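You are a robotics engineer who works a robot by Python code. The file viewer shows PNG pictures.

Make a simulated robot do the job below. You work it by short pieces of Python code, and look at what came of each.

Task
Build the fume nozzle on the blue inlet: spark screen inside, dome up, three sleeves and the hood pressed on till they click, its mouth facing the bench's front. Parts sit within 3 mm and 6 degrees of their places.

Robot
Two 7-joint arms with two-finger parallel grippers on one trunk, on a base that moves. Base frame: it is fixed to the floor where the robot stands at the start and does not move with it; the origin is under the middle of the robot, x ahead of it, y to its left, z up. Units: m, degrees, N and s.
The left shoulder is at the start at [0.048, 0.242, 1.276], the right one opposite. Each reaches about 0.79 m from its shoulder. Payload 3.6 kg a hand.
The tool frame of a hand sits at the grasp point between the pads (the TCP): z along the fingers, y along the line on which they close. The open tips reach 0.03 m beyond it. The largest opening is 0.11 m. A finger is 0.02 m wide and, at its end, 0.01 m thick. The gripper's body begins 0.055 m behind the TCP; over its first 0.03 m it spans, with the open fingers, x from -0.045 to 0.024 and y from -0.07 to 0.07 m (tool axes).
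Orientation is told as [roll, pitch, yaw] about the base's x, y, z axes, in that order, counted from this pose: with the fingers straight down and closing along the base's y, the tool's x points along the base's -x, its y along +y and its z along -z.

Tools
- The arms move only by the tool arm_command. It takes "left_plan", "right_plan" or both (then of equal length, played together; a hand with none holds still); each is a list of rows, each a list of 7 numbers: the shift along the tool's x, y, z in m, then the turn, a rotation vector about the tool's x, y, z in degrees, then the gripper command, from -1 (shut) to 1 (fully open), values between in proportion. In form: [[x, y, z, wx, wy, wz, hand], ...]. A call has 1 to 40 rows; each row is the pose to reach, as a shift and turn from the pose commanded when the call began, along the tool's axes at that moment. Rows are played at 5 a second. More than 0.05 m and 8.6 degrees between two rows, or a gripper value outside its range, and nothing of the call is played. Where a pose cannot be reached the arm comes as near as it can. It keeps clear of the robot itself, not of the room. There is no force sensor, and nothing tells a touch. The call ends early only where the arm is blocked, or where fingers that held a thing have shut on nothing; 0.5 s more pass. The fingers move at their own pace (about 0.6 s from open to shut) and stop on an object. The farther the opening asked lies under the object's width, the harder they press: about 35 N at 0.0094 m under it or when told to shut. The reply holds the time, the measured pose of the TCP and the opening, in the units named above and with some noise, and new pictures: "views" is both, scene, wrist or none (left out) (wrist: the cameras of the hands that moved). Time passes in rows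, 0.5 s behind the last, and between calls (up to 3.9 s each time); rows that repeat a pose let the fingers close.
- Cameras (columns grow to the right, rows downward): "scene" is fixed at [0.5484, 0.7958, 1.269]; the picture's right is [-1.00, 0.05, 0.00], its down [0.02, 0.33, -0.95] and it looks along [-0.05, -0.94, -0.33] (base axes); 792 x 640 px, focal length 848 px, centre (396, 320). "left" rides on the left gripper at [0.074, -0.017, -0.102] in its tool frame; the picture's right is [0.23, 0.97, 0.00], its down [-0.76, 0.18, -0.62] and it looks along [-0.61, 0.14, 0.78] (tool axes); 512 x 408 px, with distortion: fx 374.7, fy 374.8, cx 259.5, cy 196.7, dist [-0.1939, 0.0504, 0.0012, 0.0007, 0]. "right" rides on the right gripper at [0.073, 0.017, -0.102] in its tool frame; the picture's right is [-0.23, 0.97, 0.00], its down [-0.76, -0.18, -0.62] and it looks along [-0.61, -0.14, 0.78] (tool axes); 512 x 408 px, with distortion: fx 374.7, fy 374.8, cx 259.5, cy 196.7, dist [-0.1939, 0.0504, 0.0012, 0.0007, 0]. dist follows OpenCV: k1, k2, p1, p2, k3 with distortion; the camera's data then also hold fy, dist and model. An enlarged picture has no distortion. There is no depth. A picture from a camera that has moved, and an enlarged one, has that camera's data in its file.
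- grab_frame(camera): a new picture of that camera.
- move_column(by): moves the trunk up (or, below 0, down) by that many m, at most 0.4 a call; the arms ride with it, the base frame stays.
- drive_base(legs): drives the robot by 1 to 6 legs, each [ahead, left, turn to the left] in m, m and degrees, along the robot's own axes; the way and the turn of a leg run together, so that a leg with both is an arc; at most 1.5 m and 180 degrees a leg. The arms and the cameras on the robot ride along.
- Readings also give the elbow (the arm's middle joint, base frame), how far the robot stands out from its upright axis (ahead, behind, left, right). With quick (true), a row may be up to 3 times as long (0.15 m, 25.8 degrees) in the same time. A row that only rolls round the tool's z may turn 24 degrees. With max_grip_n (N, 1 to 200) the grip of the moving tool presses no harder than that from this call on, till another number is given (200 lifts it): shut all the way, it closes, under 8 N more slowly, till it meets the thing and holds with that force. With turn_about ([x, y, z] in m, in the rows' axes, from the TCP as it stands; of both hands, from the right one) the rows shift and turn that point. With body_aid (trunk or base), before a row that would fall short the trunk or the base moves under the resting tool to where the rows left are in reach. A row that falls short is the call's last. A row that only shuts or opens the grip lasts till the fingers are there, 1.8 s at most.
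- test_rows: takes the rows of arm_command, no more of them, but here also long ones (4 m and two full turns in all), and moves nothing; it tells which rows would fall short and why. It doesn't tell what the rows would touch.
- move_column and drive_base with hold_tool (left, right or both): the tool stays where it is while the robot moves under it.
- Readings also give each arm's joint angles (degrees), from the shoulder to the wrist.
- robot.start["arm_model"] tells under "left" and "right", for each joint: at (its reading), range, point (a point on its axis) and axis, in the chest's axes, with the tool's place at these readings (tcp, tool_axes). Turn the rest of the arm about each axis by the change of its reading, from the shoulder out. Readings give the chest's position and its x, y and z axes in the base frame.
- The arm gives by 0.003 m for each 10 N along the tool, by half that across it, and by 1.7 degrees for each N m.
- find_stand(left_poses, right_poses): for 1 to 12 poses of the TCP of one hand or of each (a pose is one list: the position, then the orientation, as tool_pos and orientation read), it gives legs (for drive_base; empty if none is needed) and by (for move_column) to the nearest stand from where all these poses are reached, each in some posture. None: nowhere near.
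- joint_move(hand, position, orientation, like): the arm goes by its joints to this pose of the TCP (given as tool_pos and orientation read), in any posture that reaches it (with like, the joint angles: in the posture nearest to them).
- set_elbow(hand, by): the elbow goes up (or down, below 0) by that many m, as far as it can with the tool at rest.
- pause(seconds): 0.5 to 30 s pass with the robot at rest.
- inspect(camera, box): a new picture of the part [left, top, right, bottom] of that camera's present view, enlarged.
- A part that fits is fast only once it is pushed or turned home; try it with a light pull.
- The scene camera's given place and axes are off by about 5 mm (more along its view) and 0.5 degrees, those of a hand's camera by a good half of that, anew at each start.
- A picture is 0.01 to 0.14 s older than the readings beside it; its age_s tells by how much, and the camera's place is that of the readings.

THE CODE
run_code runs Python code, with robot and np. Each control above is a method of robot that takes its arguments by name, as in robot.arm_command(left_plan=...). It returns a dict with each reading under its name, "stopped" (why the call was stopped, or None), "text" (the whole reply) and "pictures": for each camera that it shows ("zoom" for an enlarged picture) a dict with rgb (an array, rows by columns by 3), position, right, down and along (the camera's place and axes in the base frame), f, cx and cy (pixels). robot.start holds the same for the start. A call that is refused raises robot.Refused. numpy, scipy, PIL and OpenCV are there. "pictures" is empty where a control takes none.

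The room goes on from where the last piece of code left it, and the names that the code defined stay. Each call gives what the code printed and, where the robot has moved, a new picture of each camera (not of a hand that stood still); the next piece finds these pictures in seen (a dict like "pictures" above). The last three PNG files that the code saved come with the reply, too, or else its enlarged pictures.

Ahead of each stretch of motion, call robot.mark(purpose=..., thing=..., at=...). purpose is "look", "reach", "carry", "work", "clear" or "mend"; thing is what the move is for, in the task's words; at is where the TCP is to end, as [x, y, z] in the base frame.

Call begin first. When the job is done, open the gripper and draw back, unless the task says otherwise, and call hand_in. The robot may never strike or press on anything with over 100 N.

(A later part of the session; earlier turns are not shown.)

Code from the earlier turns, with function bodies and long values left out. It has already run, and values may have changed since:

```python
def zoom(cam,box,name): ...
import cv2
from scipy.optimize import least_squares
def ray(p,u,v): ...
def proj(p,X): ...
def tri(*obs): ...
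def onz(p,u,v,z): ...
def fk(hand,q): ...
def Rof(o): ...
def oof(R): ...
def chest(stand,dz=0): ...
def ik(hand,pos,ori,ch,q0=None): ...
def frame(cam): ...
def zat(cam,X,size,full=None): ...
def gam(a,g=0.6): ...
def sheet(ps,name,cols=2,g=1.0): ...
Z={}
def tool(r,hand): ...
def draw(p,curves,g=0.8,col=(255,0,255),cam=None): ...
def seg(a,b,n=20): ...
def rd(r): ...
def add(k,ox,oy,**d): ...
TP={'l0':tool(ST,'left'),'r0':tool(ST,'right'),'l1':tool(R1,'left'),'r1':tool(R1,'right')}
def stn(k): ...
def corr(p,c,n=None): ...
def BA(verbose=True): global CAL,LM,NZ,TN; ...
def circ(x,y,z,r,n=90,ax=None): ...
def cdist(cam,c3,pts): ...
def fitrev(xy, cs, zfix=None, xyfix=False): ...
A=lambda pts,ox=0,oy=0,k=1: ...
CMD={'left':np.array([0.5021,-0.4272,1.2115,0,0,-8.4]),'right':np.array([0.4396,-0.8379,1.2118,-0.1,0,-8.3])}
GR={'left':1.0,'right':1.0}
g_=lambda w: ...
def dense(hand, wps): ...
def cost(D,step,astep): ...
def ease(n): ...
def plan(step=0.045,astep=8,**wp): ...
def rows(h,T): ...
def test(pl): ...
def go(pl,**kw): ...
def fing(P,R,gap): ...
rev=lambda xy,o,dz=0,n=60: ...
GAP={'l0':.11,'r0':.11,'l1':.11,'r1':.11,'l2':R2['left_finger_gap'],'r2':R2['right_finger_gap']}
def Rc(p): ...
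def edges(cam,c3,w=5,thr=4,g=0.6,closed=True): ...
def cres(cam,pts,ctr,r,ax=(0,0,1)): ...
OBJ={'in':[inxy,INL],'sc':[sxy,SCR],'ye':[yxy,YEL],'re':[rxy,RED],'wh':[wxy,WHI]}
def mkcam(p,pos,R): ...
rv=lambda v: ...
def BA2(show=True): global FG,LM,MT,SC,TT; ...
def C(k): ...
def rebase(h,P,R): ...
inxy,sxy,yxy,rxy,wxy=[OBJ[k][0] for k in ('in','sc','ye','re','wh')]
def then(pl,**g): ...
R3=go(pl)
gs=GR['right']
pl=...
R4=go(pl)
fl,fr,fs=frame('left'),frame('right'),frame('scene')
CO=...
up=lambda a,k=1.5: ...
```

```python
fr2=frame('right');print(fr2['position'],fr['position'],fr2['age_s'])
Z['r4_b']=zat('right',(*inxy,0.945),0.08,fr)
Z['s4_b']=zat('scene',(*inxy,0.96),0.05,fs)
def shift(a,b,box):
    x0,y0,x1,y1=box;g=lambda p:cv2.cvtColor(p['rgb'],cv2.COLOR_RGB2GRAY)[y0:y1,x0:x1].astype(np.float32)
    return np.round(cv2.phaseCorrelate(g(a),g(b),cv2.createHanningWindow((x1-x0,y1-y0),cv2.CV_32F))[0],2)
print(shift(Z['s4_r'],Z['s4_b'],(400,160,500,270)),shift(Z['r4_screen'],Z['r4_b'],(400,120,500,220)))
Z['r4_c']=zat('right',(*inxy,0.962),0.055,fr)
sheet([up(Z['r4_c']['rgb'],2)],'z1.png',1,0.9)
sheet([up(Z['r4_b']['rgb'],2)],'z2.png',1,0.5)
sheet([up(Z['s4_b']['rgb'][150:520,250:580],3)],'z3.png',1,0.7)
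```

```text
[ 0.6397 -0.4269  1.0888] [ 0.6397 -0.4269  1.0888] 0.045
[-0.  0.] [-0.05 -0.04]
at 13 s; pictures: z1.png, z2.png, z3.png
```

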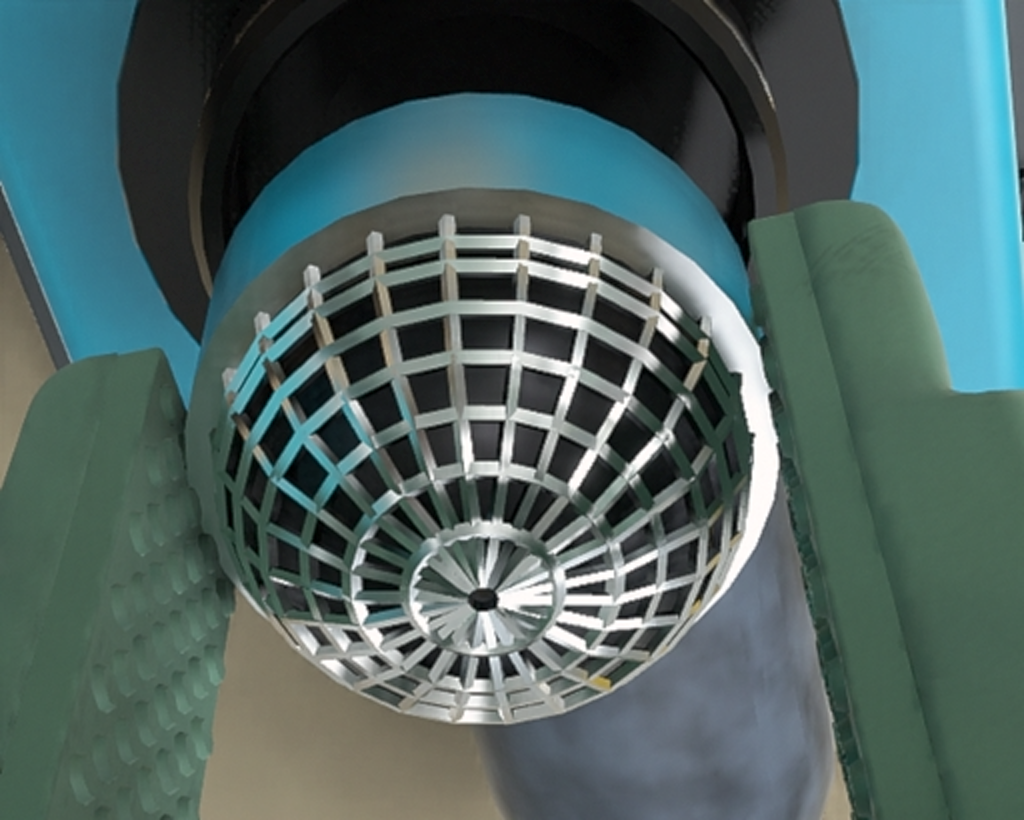

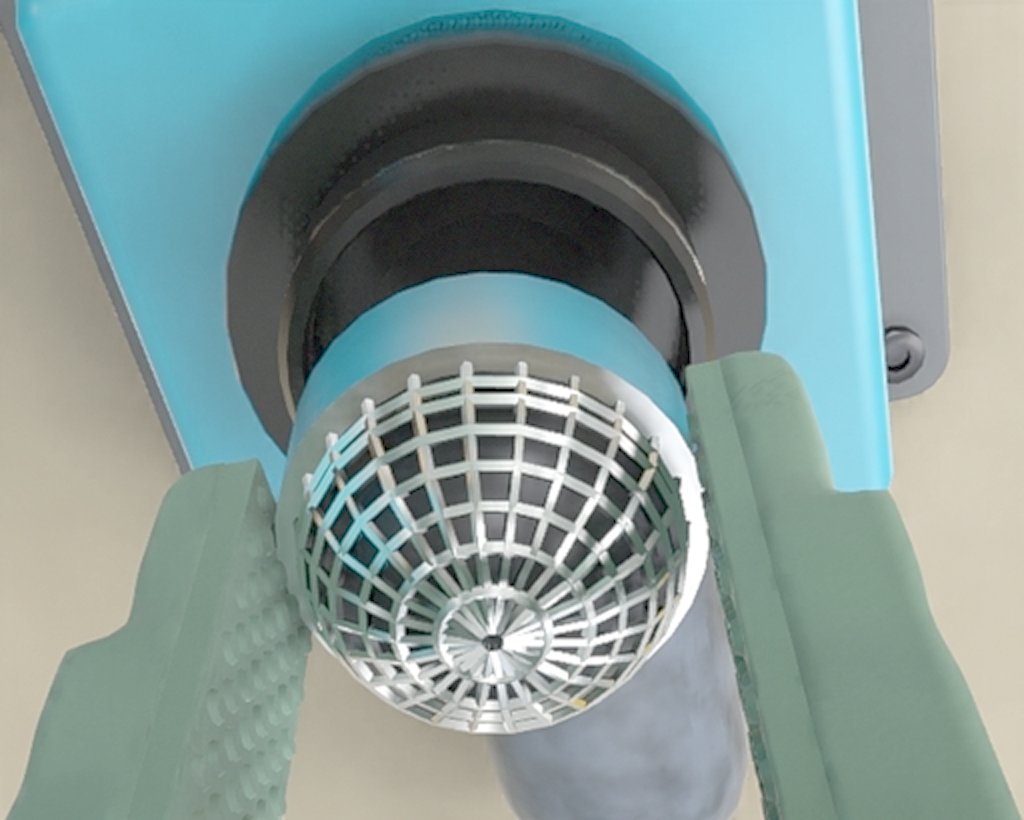

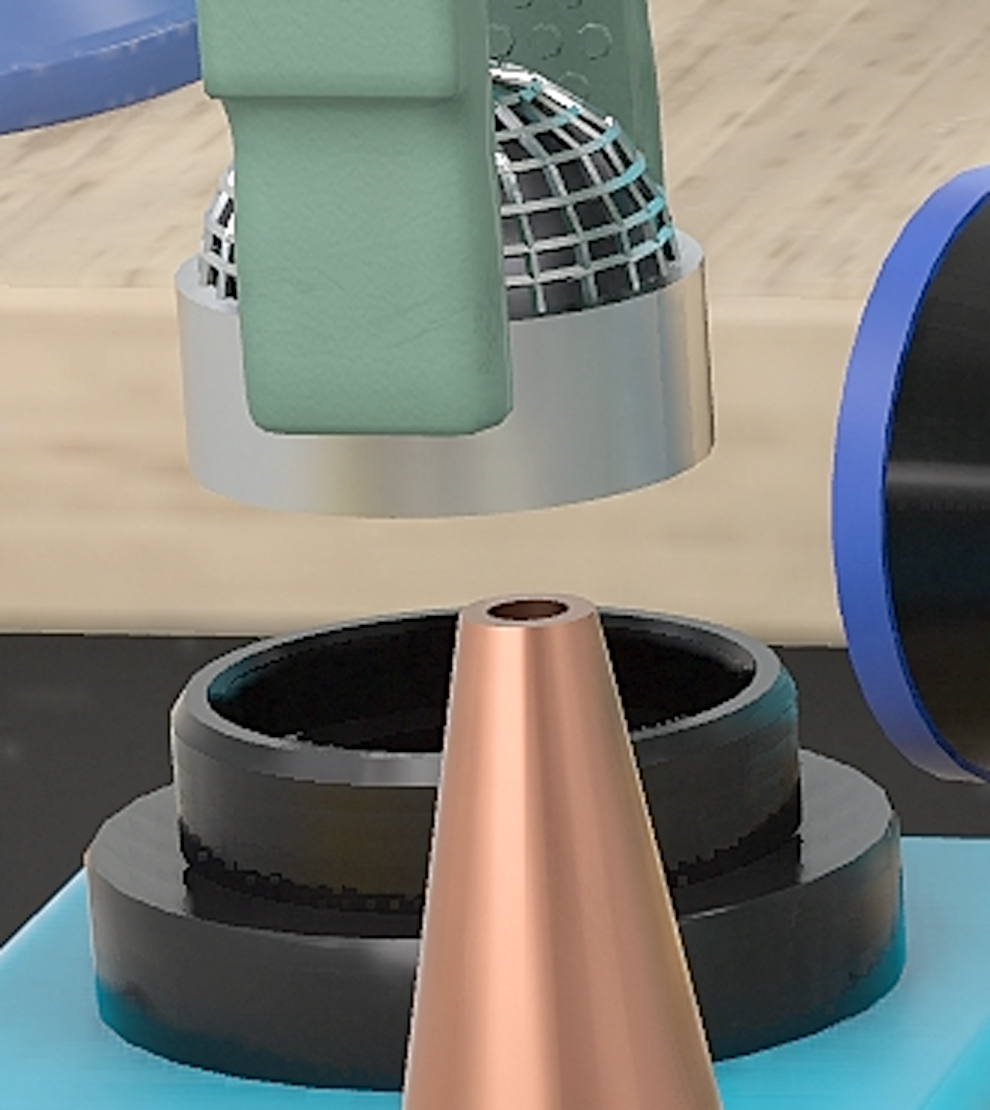

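```python
CO=[c for c in CO if c[0]!='h1']
GEO={'sc':{'bot':(0,.0218),'ring':(.016,.0218),'top':(LM['stop'][2]-OBJ['sc'][1]['bot'][0],0)},
 'in':{'collar':(0,.0338),'spig':(.011,.0263),'bore':(.013,.023)}}
for k in ('ye','re','wh'):
    o=OBJ[k][1];z0=o['bot'][0];GEO[k]={n:(v[0]-z0,v[1]) for n,v in o.items()}
    GEO[k]['spig']=(GEO[k]['bore'][0]-.002,GEO[k]['bore'][1]+.0031)
    GEO[k]['bandtop']=(.017,o['bot'][1]+.0004);GEO[k]['bandbot']=(.008,o['bot'][1]+.0004)
axv=lambda p:np.r_[p[3],p[4],1]/np.linalg.norm(np.r_[p[3],p[4],1])
def rigid(parts,obs,st=None,sig=(.001,.002)):
    # parts: name->(geo,pose5,sigma5); obs: (name,circle,key,pts)
    nm=list(parts);sg=np.r_[[sig[0]]*3,[sig[1]]*3,np.ravel([parts[n][2] for n in nm])]
    def un(x):
        y=x*sg;T=(TP[st][0]+y[:3],rv(y[3:6])@TP[st][1]) if st else None
        return T,{n:np.array(parts[n][1],float)+y[6+5*i:11+5*i] for i,n in enumerate(nm)}
    sc={k:C(k) for _,_,k,_ in obs if k[0]=='s'}
    def f(x):
        T,ps=un(x);res=[]
        for n,c,k,pts in obs:
            cam=sc[k] if k[0]=='s' else mkcam(Z[k],T[0]+T[1]@MT[k[0]][0],T[1]@MT[k[0]][1])
            if n=='lm': res.append(proj(cam,LM[c])[0]-pts[0]);continue
            h,r=GEO[parts[n][0]][c];a=axv(ps[n]);ctr=ps[n][:3]+h*a
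            res.append(proj(cam,ctr)[0]-pts[0] if r==0 else cres(cam,pts,ctr,r,a)/max(1,np.sqrt(len(pts)/8)))
        return np.r_[np.concatenate(res),x]
    s=least_squares(f,np.zeros(len(sg)),loss='soft_l1',f_scale=1.5);T,ps=un(s.x)
    print('rms',np.sqrt(np.mean(s.fun[:-len(sg)]**2)).round(2))
    if st: TT[st]=T;print('tool',T[0],oof(T[1]),'reading',TP[st][0])
    for n in nm: print(n,ps[n][:3],'tilt',np.degrees(ps[n][3:]).round(2),'in tool',T[1].T@(ps[n][:3]-T[0]) if st else '')
    return ps
def curves(g,p,n=60,only=None): return [circ(*(p[:3]+h*axv(p)),r,n,axv(p)) for c,(h,r) in GEO[g].items() if only is None or c in only]
PIN=np.r_[OBJ['in'][0],OBJ['in'][1]['collar'][0],0,0];FIX=[3e-4,1e-5,3e-4,1e-5,1e-5];FREE=[.005]*3+[.02]*2
S=lambda pts:A(pts,k=3)+[250,150]
ps=rigid({'t':('in',PIN,FIX),'h':('sc',[.712,-.453,.947,0,0],FREE)},[
('t','collar','r4_b',A([(226,285),(767,290),(495,30),(330,88),(680,105),(262,420)],k=2)),('t','bore','r4_b',A([(497,180),(303,350),(690,345),(370,228),(630,232)],k=2)),('t','spig','r4_b',A([(279,345),(714,335),(497,140)],k=2)),
('t','spig','s4_b',S([(170,725),(798,695),(400,786)])),('t','bore','s4_b',S([(208,692),(757,668),(400,750),(400,620)])),('t','collar','s4_b',S([(85,865),(901,825),(400,938)])),
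('lm','ID','r4_b',A([(902,353)],k=2)),('lm','IA','r4_IA',A([(781,161)],512)),
('h','ring','r4_c',A([(187,445),(778,450),(480,188),(290,255),(680,258),(235,585),(735,580)],k=2)),('h','bot','r4_c',A([(480,93),(330,137),(635,139)],k=2)),('h','top','r4_c',A([(484,599)],k=2)),
('h','ring','s4_b',S([(175,280),(705,255),(560,314)])),('h','bot','s4_b',S([(187,468),(715,440),(420,517),(600,497),(260,503)]))],'r4')
print('offset',(ps['h'][:3]-ps['t'][:3])*1000)
```

```text
rms 1.3
tool [ 0.7105 -0.4532  0.987 ] [ 0.2874  0.1389 -8.0737] reading [ 0.7105 -0.4526  0.9868]
t [ 0.7108 -0.4522  0.9146] tilt [ 0. -0.] in tool [-0.0003  0.0006  0.0724]
h [ 0.7124 -0.4536  0.9473] tilt [-0.21  0.15] in tool [-0.002  -0.0003  0.0397]
offset [ 1.5767 -1.3463 32.7066]
at 13 s; pictures: none, as the robot has not moved
```

```python
def rel(h,d,g=None,do=(0,0,0)): return [*(CMD[h][:3]+d),*(CMD[h][3:]+do),GR[h] if g is None else g]
def intool(st,p): P,R=TT[st];return R.T@(p[:3]-P),R.T@axv(p)
def fromtool(T,it): a=T[1]@it[1];return np.r_[T[0]+T[1]@it[0],a[:2]/a[2]]
ITs=intool('r4',ps['h'])
R5=go(plan(step=0.015,right=[rel('right',[-.0014,.0012,-.0168])]))
fr=frame('right');TP['r5']=tool(R5,'right')
Z['r5_b']=zat('right',(*inxy,0.935),0.08,fr)
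Z['s5_b']=zat('scene',(*inxy,0.96),0.05,fs)
ph=fromtool(TP['r5'],ITs);print(ph)
sheet([up(draw(C('r5_b'),curves('in',PIN,24)+[LM['ID']],1),2)],'z1.png',1,0.5)
sheet([up(draw(C('s5_b'),curves('sc',np.r_[PIN[:2],ph[2],0,0],24),1)[150:520,250:580],3)],'z2.png',1,0.7)
```

```text
t 14.2 stopped None chest [0.1926, -0.343, 1.2769]
  right [0.7085, -0.4515, 0.9679] [0.3, 0.3, -8.0] err mm [-0.9 -0.3 -2.3] gap 0.0422 [69.3, 1.0, -63.3, 54.0, 93.2, -115.5, 83.7] [0.4668, -0.607, 1.1565]
[ 0.7102 -0.4518  0.9282 -0.0009  0.002 ]
at 14 s; pictures: scene, right, z1.png, z2.png
```

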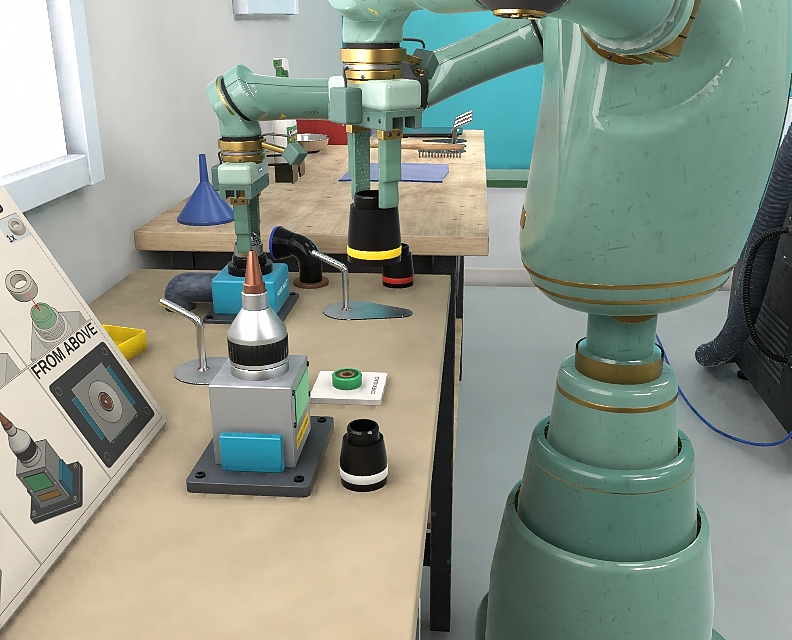

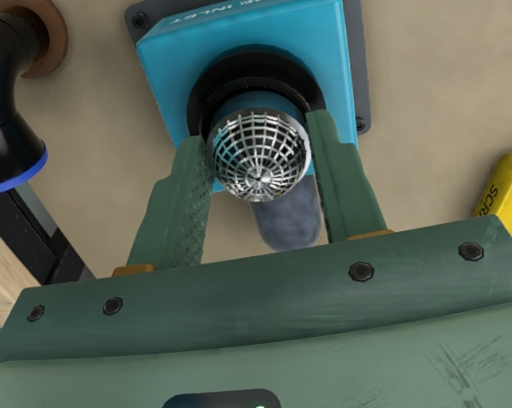

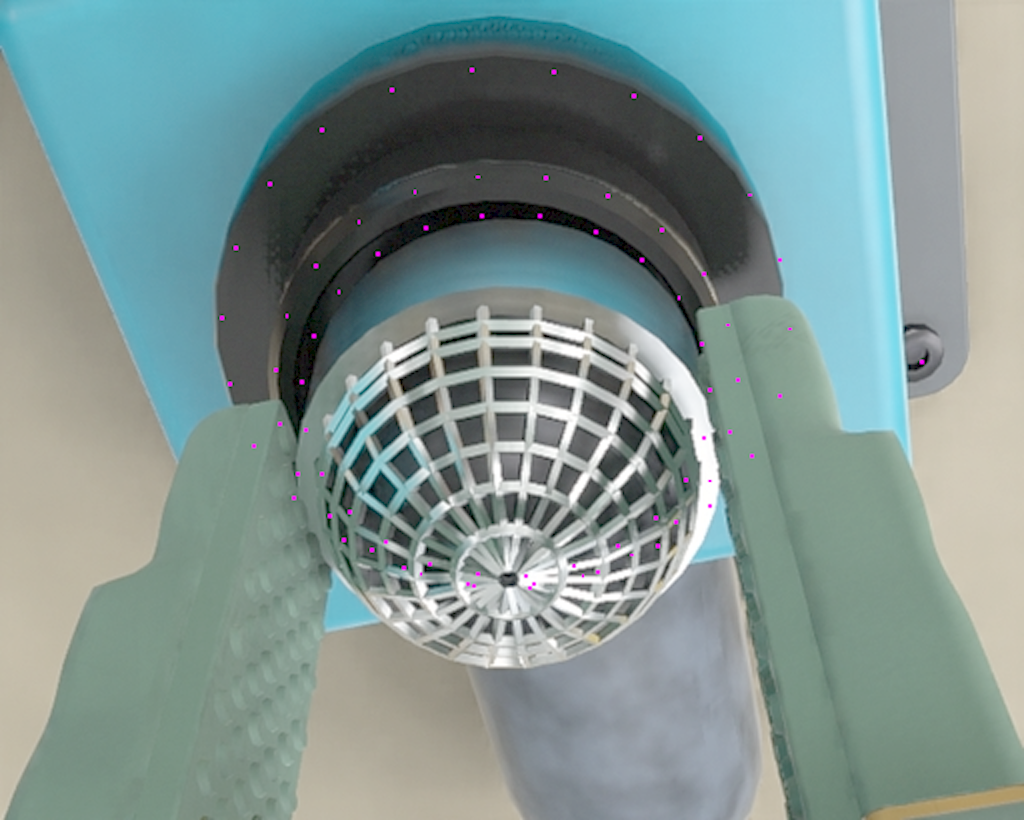

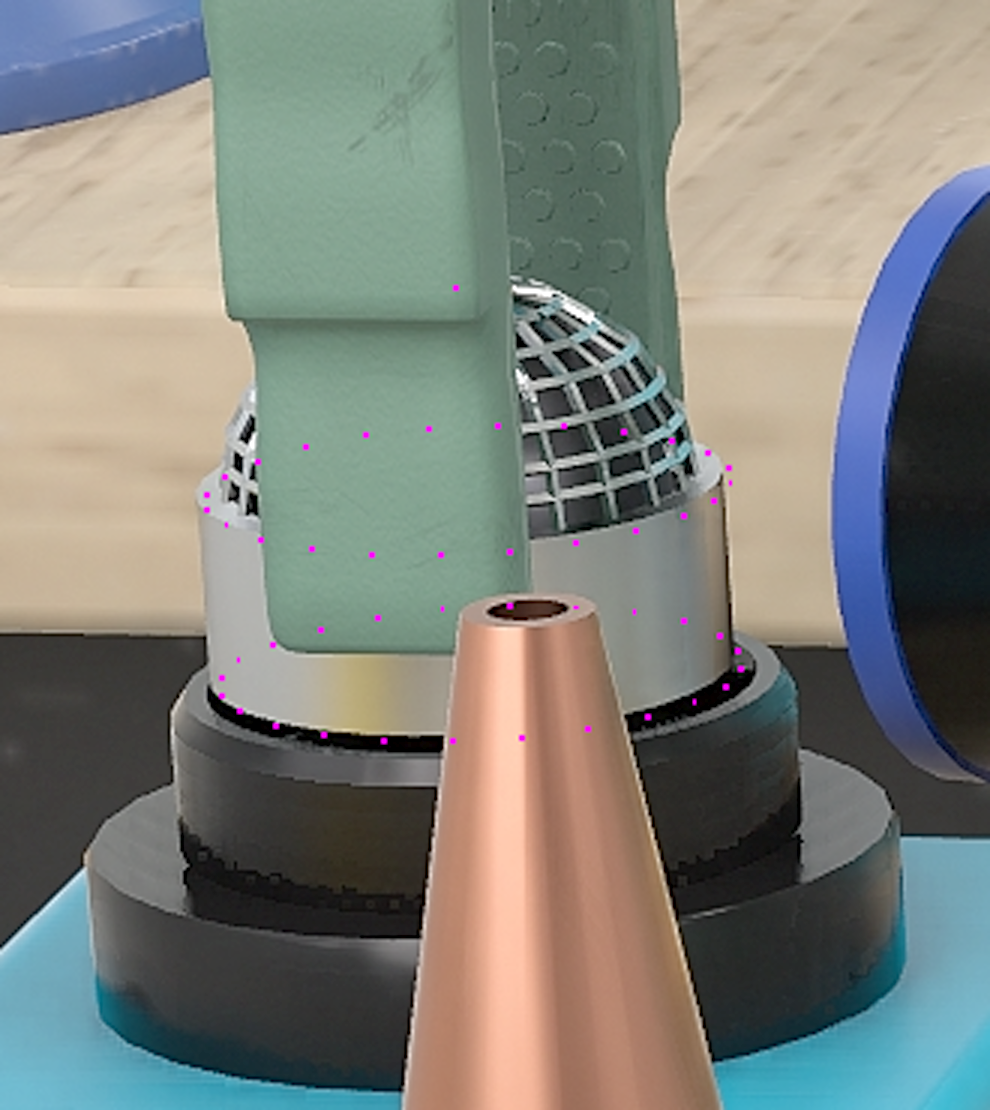

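```python
Z['r5_c']=Z['r4_c']  # held part is fixed in the hand camera
ps=rigid({'t':('in',PIN,FIX),'h':('sc',ph,FREE)},[
('t','collar','r5_b',A([(215,320),(781,285),(510,56),(330,105),(690,118),(226,390)],k=2)),('t','bore','r5_b',A([(510,201),(294,385),(685,292),(370,248),(640,246)],k=2)),('t','spig','r5_b',A([(268,380),(712,280),(505,160)],k=2)),
('t','spig','s5_b',S([(170,725),(798,695),(400,786)])),('t','bore','s5_b',S([(208,692),(757,668),(400,750)])),('t','collar','s5_b',S([(85,865),(901,825),(400,938)])),
('lm','ID','r5_b',A([(919,351)],k=2)),
('h','ring','r5_c',A([(187,445),(778,450),(480,188),(290,255),(680,258),(235,585),(735,580)],k=2)),('h','bot','r5_c',A([(480,93),(330,137),(635,139)],k=2)),('h','top','r5_b',A([(508,579)],k=2)),
('h','ring','s5_b',S([(196,497),(724,470),(580,530)])),('h','bot','s5_b',S([(208,682),(735,655),(420,736),(650,706),(280,720)]))],'r5')
print('offset',(ps['h'][:3]-ps['t'][:3])*1000)
```

```text
rms 1.01
tool [ 0.7099 -0.4515  0.9684] [ 0.3719  0.2282 -8.0367] reading [ 0.7085 -0.4515  0.9679]
t [ 0.7108 -0.4522  0.9147] tilt [0. 0.] in tool [-0.0012 -0.0009  0.0537]
h [ 0.7116 -0.4517  0.9291] tilt [-0.04 -0.23] in tool [-0.0018 -0.0002  0.0394]
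offset [ 0.7901  0.5048 14.3404]
at 14 s; pictures: none, as the robot has not moved
```

```python
R6=go({'right':np.array([rel('right',[-.0006,-.0004,-.001]),rel('right',[-.0006,-.0004,-.005]),rel('right',[-.0006,-.0004,-.009])])})
fr=frame('right');TP['r6']=tool(R6,'right')
Z['r6_b']=zat('right',(*inxy,0.93),0.08,fr)
Z['s6_b']=zat('scene',(*inxy,0.96),0.05,fs)
sheet([up(Z['r6_b']['rgb'],2)],'z1.png',1,0.5)
sheet([up(draw(C('s6_b'),curves('sc',np.r_[PIN[:2],0.920,0,0],24,['ring','top']),1)[150:520,250:580],3)],'z2.png',1,0.7)
```

```text
t 15.1 stopped None chest [0.1927, -0.3426, 1.2769]
  right [0.7093, -0.451, 0.9594] [0.3, 0.2, -8.0] err mm [ 0.5  0.6 -1.8] gap 0.0422 [68.4, 1.3, -63.4, 54.2, 92.1, -114.2, 82.8] [0.4621, -0.6101, 1.1516]
at 15 s; pictures: scene, right, z1.png, z2.png
```

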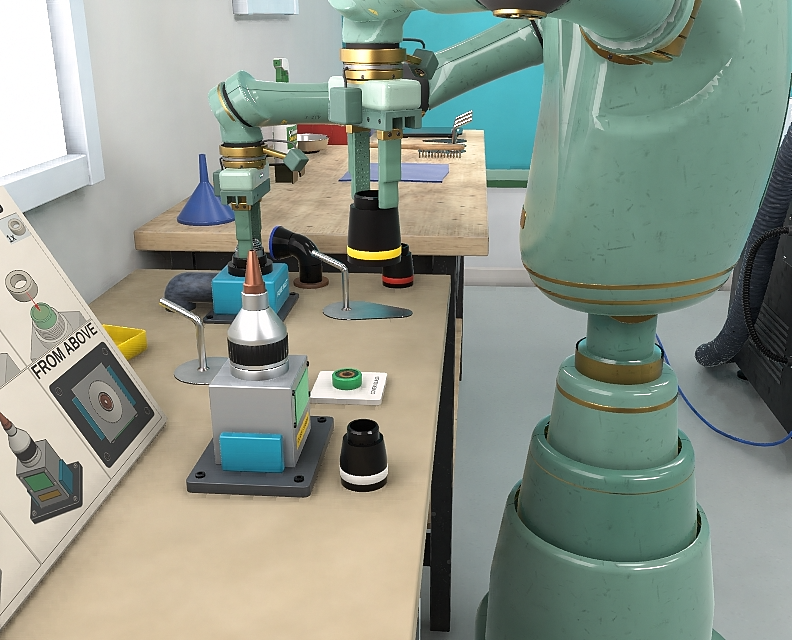

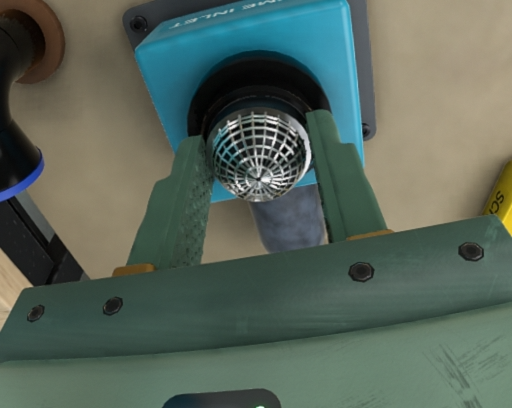

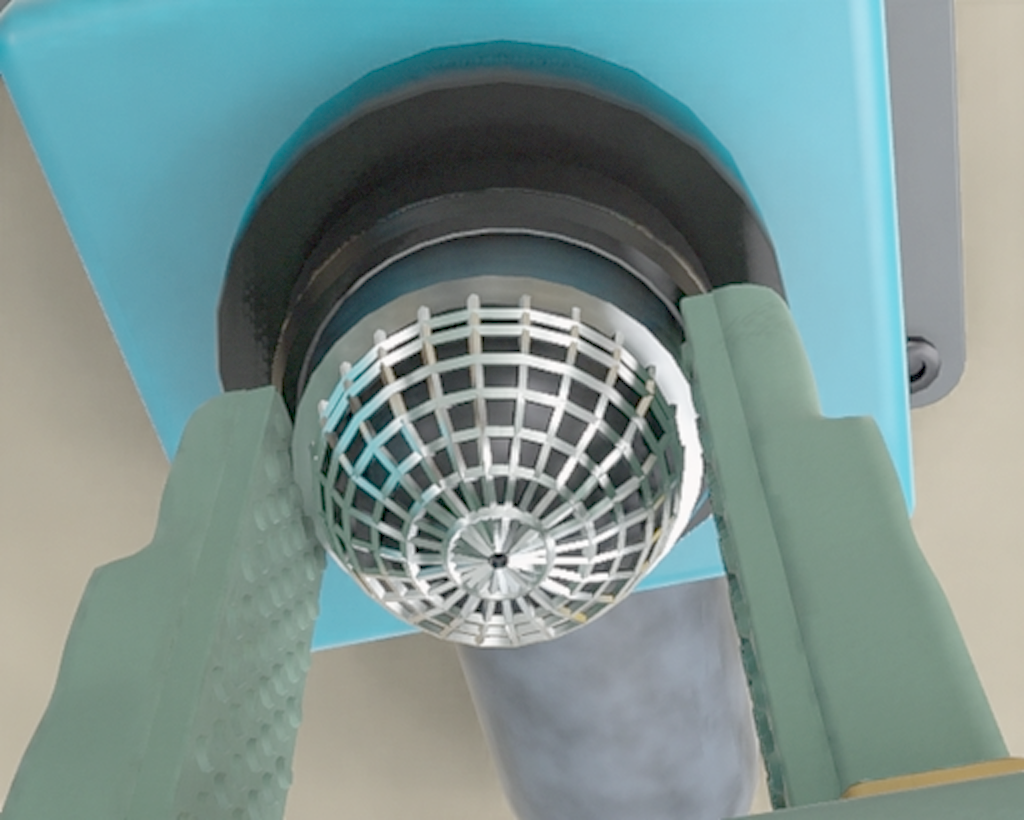

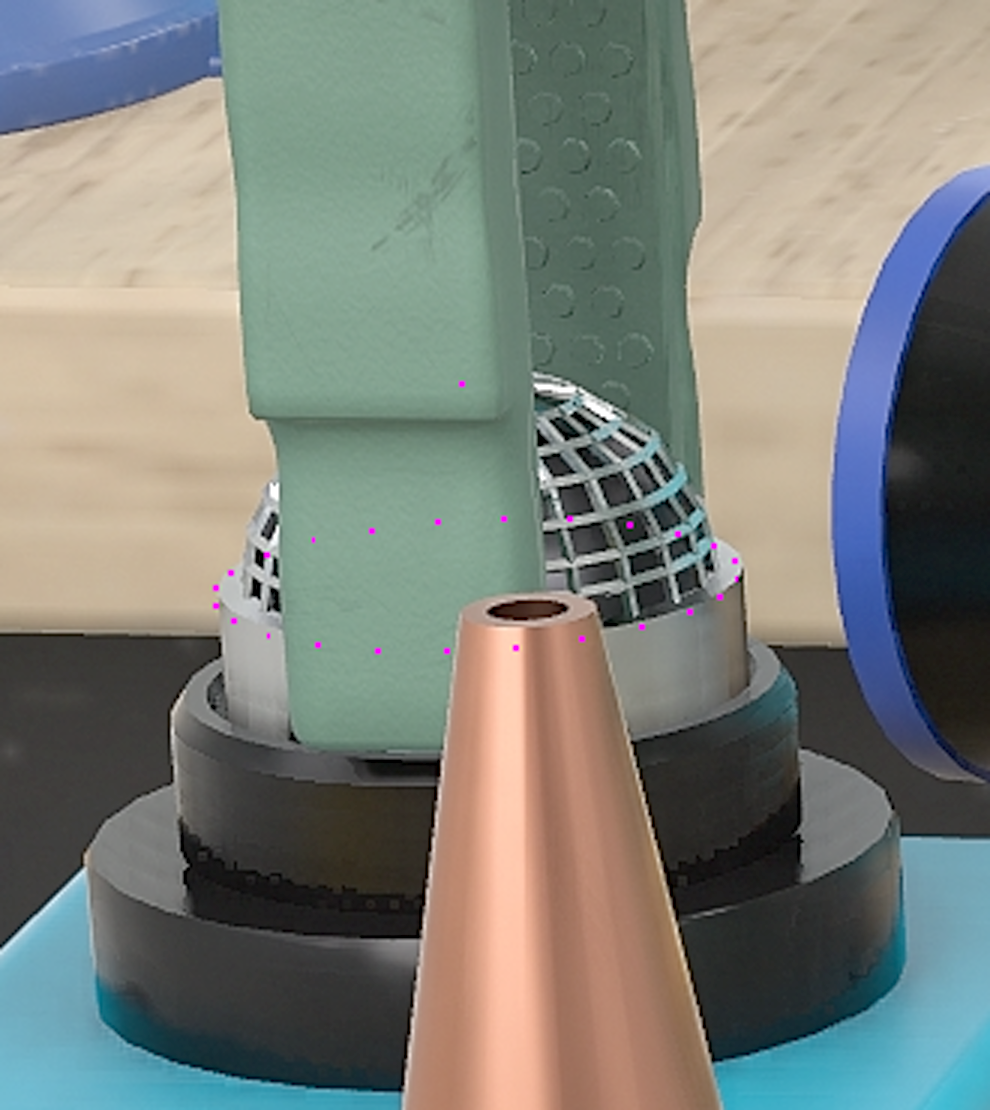

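```python
inxy,rxy,wxy=[OBJ[k][0] for k in ('in','re','wh')]
robot.mark(purpose='clear',thing='spark screen',at=[*map(float,CMD['right'][:3])])
go({'right':np.array([rel('right',[0,0,0],g_(.062))])})
rebase('right',np.array([.7087,-.4515,.9595]),Rof([.3,.2,-8]));rebase('left',*TT['l4'])
go_=g_(.062)
pl=plan(right=[[.7087,-.4515,1.05,0,0,-8,go_],[*rxy,1.07,0,0,-8,go_],[*rxy,0.955,0,0,-8,go_]],
        left=[[*inxy,1.12,0,0,8,-1],[*inxy,1.058,0,0,8,-1]])
print(np.c_[pl['right'][:,:3],pl['left'][:,:3],np.linalg.norm(pl['right'][:,:2]-pl['left'][:,:2],axis=1)]);test(pl)
```

```text
t 15.8 stopped None chest [0.1925, -0.3428, 1.2769]
  right [0.7093, -0.4514, 0.9591] [0.3, 0.2, -8.0] err mm [ 0.5  0.2 -2.1] gap 0.0621 [68.4, 1.3, -63.4, 54.0, 92.0, -114.2, 82.7] [0.4621, -0.6101, 1.1516]
[[ 0.7076 -0.4521  0.9764  0.536  -0.1364  1.1042  0.3593]
 [ 0.6976 -0.4572  1.008   0.5532 -0.1673  1.1055  0.3238]
 [ 0.6707 -0.4709  1.037   0.5746 -0.2061  1.1065  0.2817]
 [ 0.6358 -0.4887  1.0526  0.5961 -0.2448  1.1069  0.2471]
 [ 0.5987 -0.5077  1.0596  0.6175 -0.2835  1.1065  0.2249]
 [ 0.5611 -0.5269  1.0601  0.6389 -0.3223  1.1049  0.2189]
 [ 0.5247 -0.5455  1.0502  0.6603 -0.3609  1.1015  0.2291]
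 [ 0.4957 -0.5603  1.024   0.6815 -0.3992  1.095   0.246 ]
 [ 0.4828 -0.5669  0.991   0.6991 -0.431   1.0844  0.2555]
 [ 0.4797 -0.5684  0.9671  0.709  -0.4488  1.0698  0.2586]
 [ 0.4794 -0.5686  0.955   0.7109 -0.4522  1.058   0.2591]]
every row is in reach
at 16 s; pictures: scene, right
```

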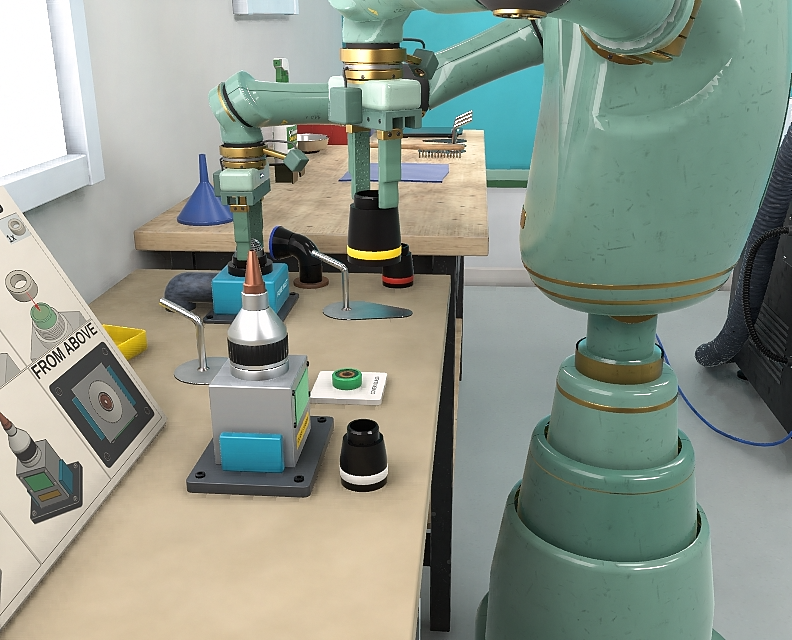

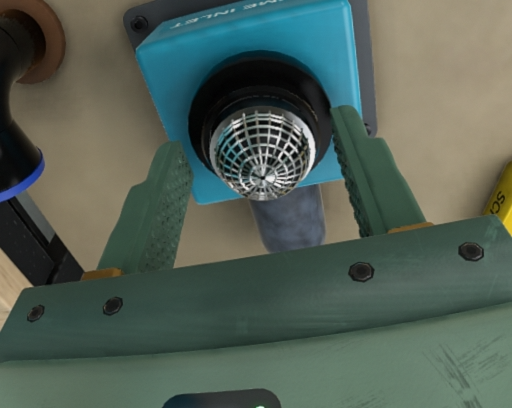

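```python
def lag(pl,h,k):
    o=[x for x in pl if x!=h][0];T=pl[o];n=len(T)
    # the leading hand spreads its last rows, the other starts later
    idx=np.r_[np.arange(n-4),np.linspace(n-4,n-1,4+k)]
    return {h:np.vstack([np.tile(np.r_[CMD[h],GR[h]],(k,1)),pl[h]]),o:np.array([np.interp(idx,np.arange(n),T[:,j]) for j in range(7)]).T}
robot.mark(purpose='carry',thing='yellow sleeve to the blue inlet (right hand on to the red sleeve)',at=[*map(float,inxy),1.025])
R7=go(lag(pl,'left',2))
fl,fr=frame('left'),frame('right');TP['l7']=tool(R7,'left');TP['r7']=tool(R7,'right')
Z['l7_b']=zat('left',(*inxy,0.99),0.10,fl)
Z['r7_b']=zat('right',(*rxy,0.895),0.075,fr)
Z['s7_b']=zat('scene',(*inxy,0.995),0.05,fs)
sheet([up(draw(C('l7_b'),curves('in',PIN,24)+[LM['ID']],1),2)],'z1.png',1,0.5)
sheet([up(draw(C('s7_b'),curves('sc',np.r_[PIN[:2],0.920,0,0],24,['ring','top']),1)[40:640,200:640],2)],'z2.png',1,0.7)
sheet([up(draw(C('r7_b'),rev(*OBJ['re'],n=24),1),2)],'z3.png',1,0.5)
```

```text
t 19.0 stopped None chest [0.1934, -0.3443, 1.2772]
  left [0.7106, -0.4517, 1.0574] [0.0, -0.1, 8.0] err mm [-0.3  0.5 -0.6] gap 0.0443 [97.2, -7.7, -104.6, 44.4, -107.3, 98.0, -142.7] [0.5394, -0.2224, 1.2836]
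  right [0.4791, -0.5683, 0.9532] [-0.1, 0.0, -8.1] err mm [-0.3  0.3 -1.8] gap 0.0621 [50.1, 45.1, -66.4, 125.1, 101.8, -122.2, 113.0] [0.325, -0.8108, 1.1178]
at 19 s; pictures: scene, right, left, z1.png, z2.png, z3.png
```

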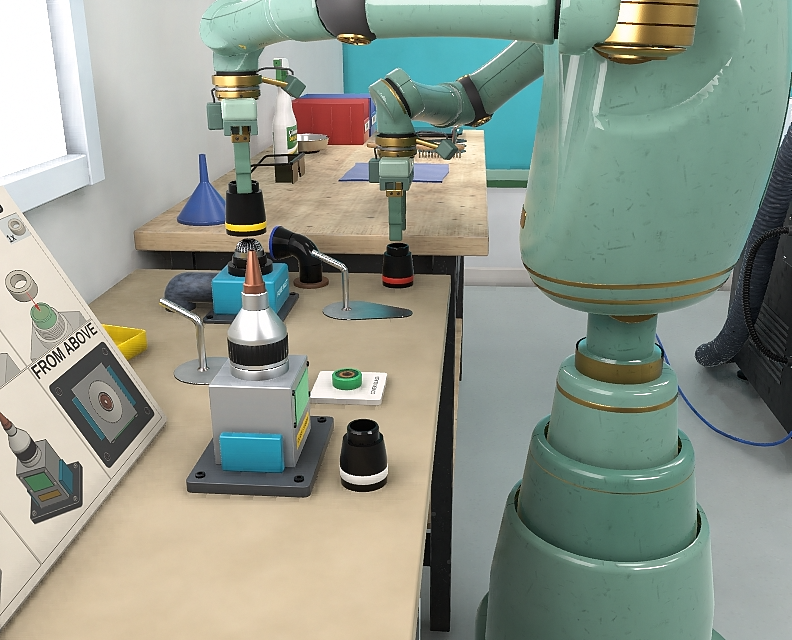

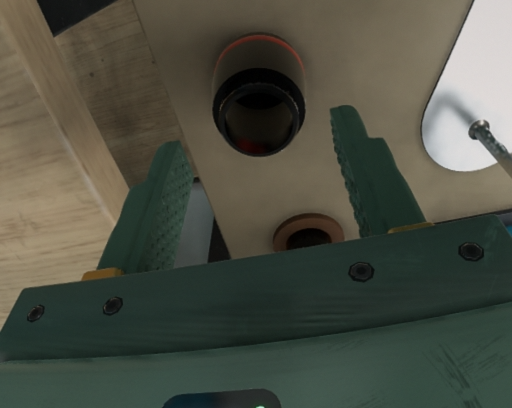

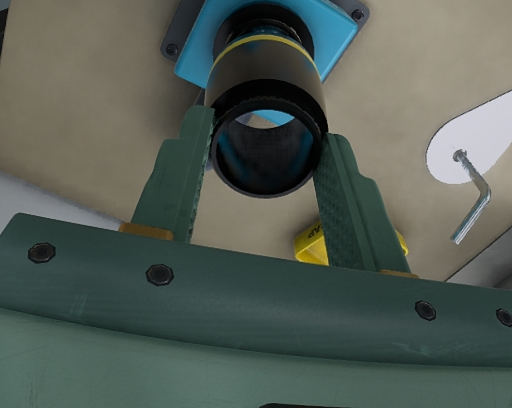

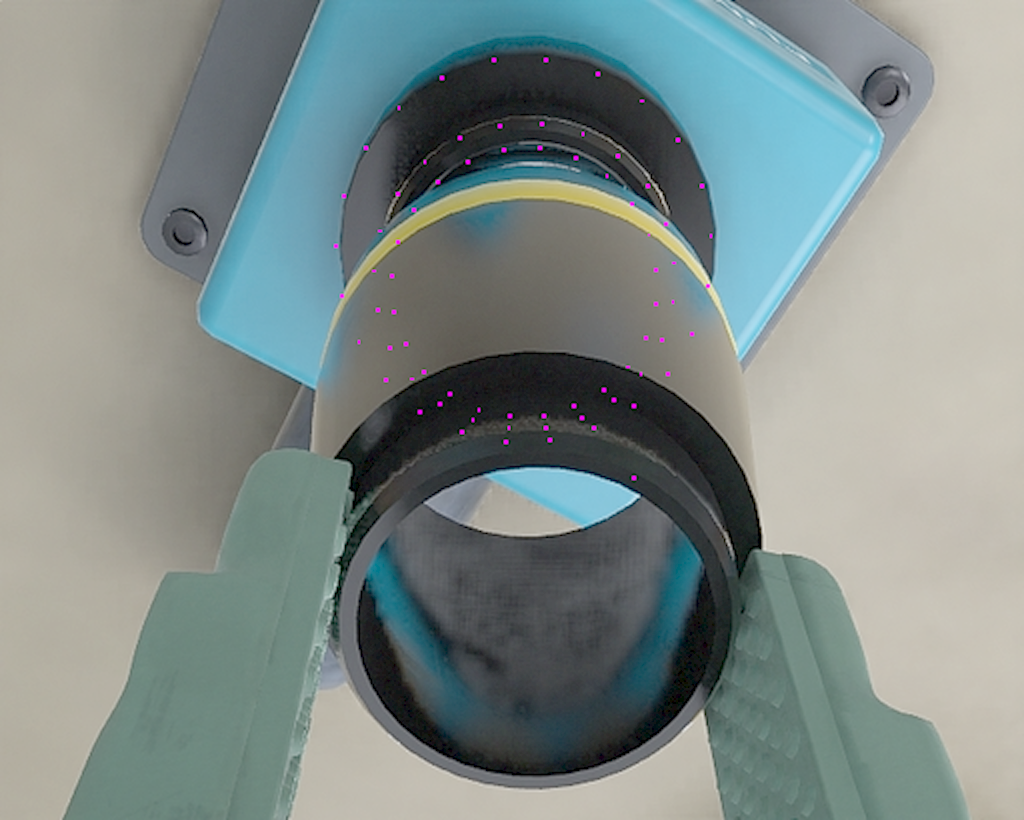

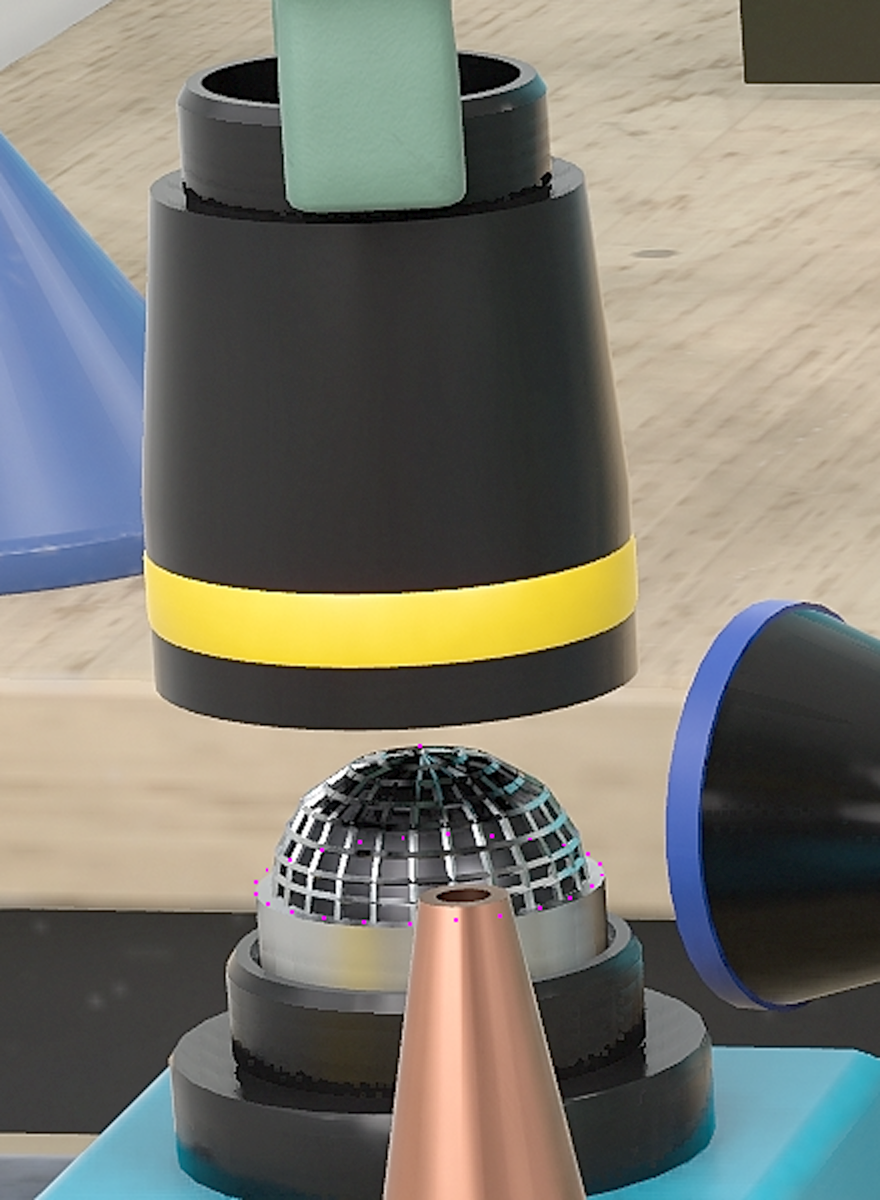

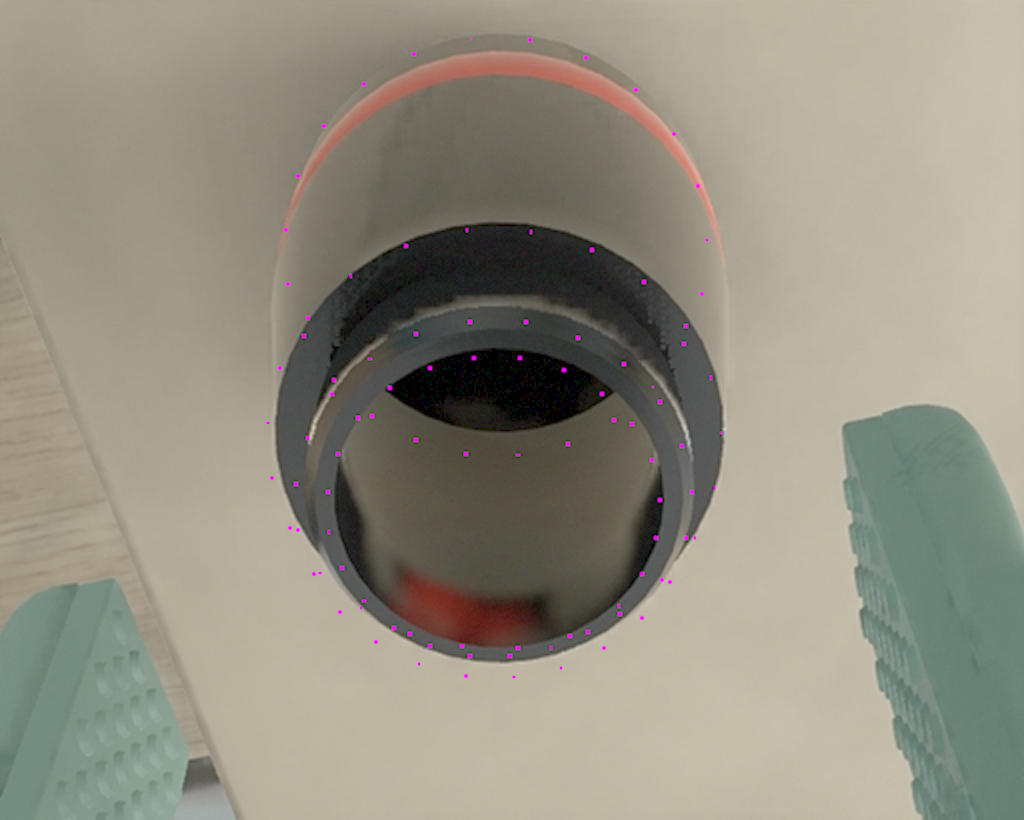

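```python
S2=lambda pts:A(pts,k=2)+[200,40]
H=lambda pts:A(pts,k=2)
ps=rigid({'t':('in',PIN,FIX),'h':('ye',[*inxy,.964,0,0],FREE)},[
('t','collar','l7_b',H([(341,240),(716,238),(525,51),(400,108),(660,108)])),('t','spig','l7_b',H([(527,116),(410,178),(645,176)])),
('lm','IC','l7_b',H([(185,233)])),('lm','IB','l7_b',H([(888,93)])),
('t','spig','s7_b',S2([(225,965),(642,948),(380,1009)])),('t','collar','s7_b',S2([(168,1062),(712,1038),(360,1110)])),
('h','bore','l7_b',H([(358,615),(717,625),(535,467),(540,774),(420,506),(650,505),(410,727),(665,731)])),('h','sh','l7_b',H([(535,352),(400,394),(670,396),(760,540),(345,450)])),
('h','bandtop','l7_b',H([(533,197),(400,244),(670,246)])),('h','bot','l7_b',H([(533,167)])),
('h','bore','s7_b',S2([(201,85),(521,71)])),('h','spig','s7_b',S2([(177,104),(546,90)])),('h','sh','s7_b',S2([(149,192),(584,176),(365,223)])),
('h','bandtop','s7_b',S2([(143,555),(636,537),(380,594)])),('h','bot','s7_b',S2([(156,688),(638,668),(390,730),(230,718),(560,709)]))],'l7')
print('offset',(ps['h'][:3]-ps['t'][:3])*1000);ITy=intool('l7',ps['h']);psy=ps
pr=rigid({'t':('re',[*rxy,.8397,0,0],[1e-5]*5)},[
('t','bore','r7_b',H([(334,497),(664,497),(498,348),(500,648),(385,389),(615,391)])),('t','sh','r7_b',H([(275,430),(724,425),(500,222),(350,274),(650,275)])),('t','bot','r7_b',H([(502,33)]))],'r7')
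```

```text
rms 0.86
tool [ 0.7115 -0.452   1.0582] [-0.0055 -0.1141  8.0109] reading [ 0.7106 -0.4517  1.0574]
t [ 0.7109 -0.4522  0.9149] tilt [-0. -0.] in tool [ 0.0009 -0.0001  0.1433]
h [ 0.7129 -0.4513  0.963 ] tilt [-0.27 -0.28] in tool [-0.0013  0.0006  0.0952]
offset [ 2.0523  0.9828 48.0515]
rms 0.29
tool [ 0.4791 -0.5689  0.9547] [-0.1075  0.0047 -8.1   ] reading [ 0.4791 -0.5683  0.9532]
t [ 0.4794 -0.5686  0.8397] tilt [-0.  0.] in tool [-0.0003  0.0005  0.115 ]
at 19 s; pictures: none, as the robot has not moved
```

```python
rebase('left',*TT['l7']);rebase('right',*TT['r7'])
pl=plan(step=0.018,left=[rel('left',[-.0019,-.001,-.0325])],right=[[*rxy,0.9256,0,0,-8,go_]])
R8=go(then(pl,right=-1))
fl,fr=frame('left'),frame('right');TP['l8']=tool(R8,'left');TP['r8']=tool(R8,'right')
Z['l8_b']=zat('left',(*inxy,0.99-.0325),0.10,fl)
Z['r8_b']=zat('right',(*rxy,0.885),0.075,fr)
Z['s8_b']=zat('scene',(*inxy,0.995),0.05,fs)
Z['s8_r']=zat('scene',(*rxy,0.90),0.05,fs)
sheet([up(Z['l8_b']['rgb'],2)],'z1.png',1,0.5)
sheet([up(Z['s8_b']['rgb'][40:640,200:640],2)],'z2.png',1,0.7)
sheet([Z['r8_b'],draw(C('s8_r'),rev(*OBJ['re'],n=24),1)],'z3.png',2,0.6)
```

```text
t 21.5 stopped None chest [0.1933, -0.3443, 1.2772]
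  left [0.71, -0.4538, 1.0224] [0.1, -0.1, 8.0] err mm [ 0.4 -0.8 -3.3] gap 0.0443 [93.6, -8.5, -105.3, 43.0, -108.0, 94.7, -141.5] [0.5387, -0.2239, 1.2627]
  right [0.4786, -0.5681, 0.926] [-0.2, 0.0, -8.1] err mm [-0.8  0.5  0.4] gap 0.0368 [45.9, 44.2, -66.3, 122.1, 95.2, -118.6, 108.5] [0.3164, -0.8065, 1.1023]
at 22 s; pictures: scene, right, left, z1.png, z2.png, z3.png
```

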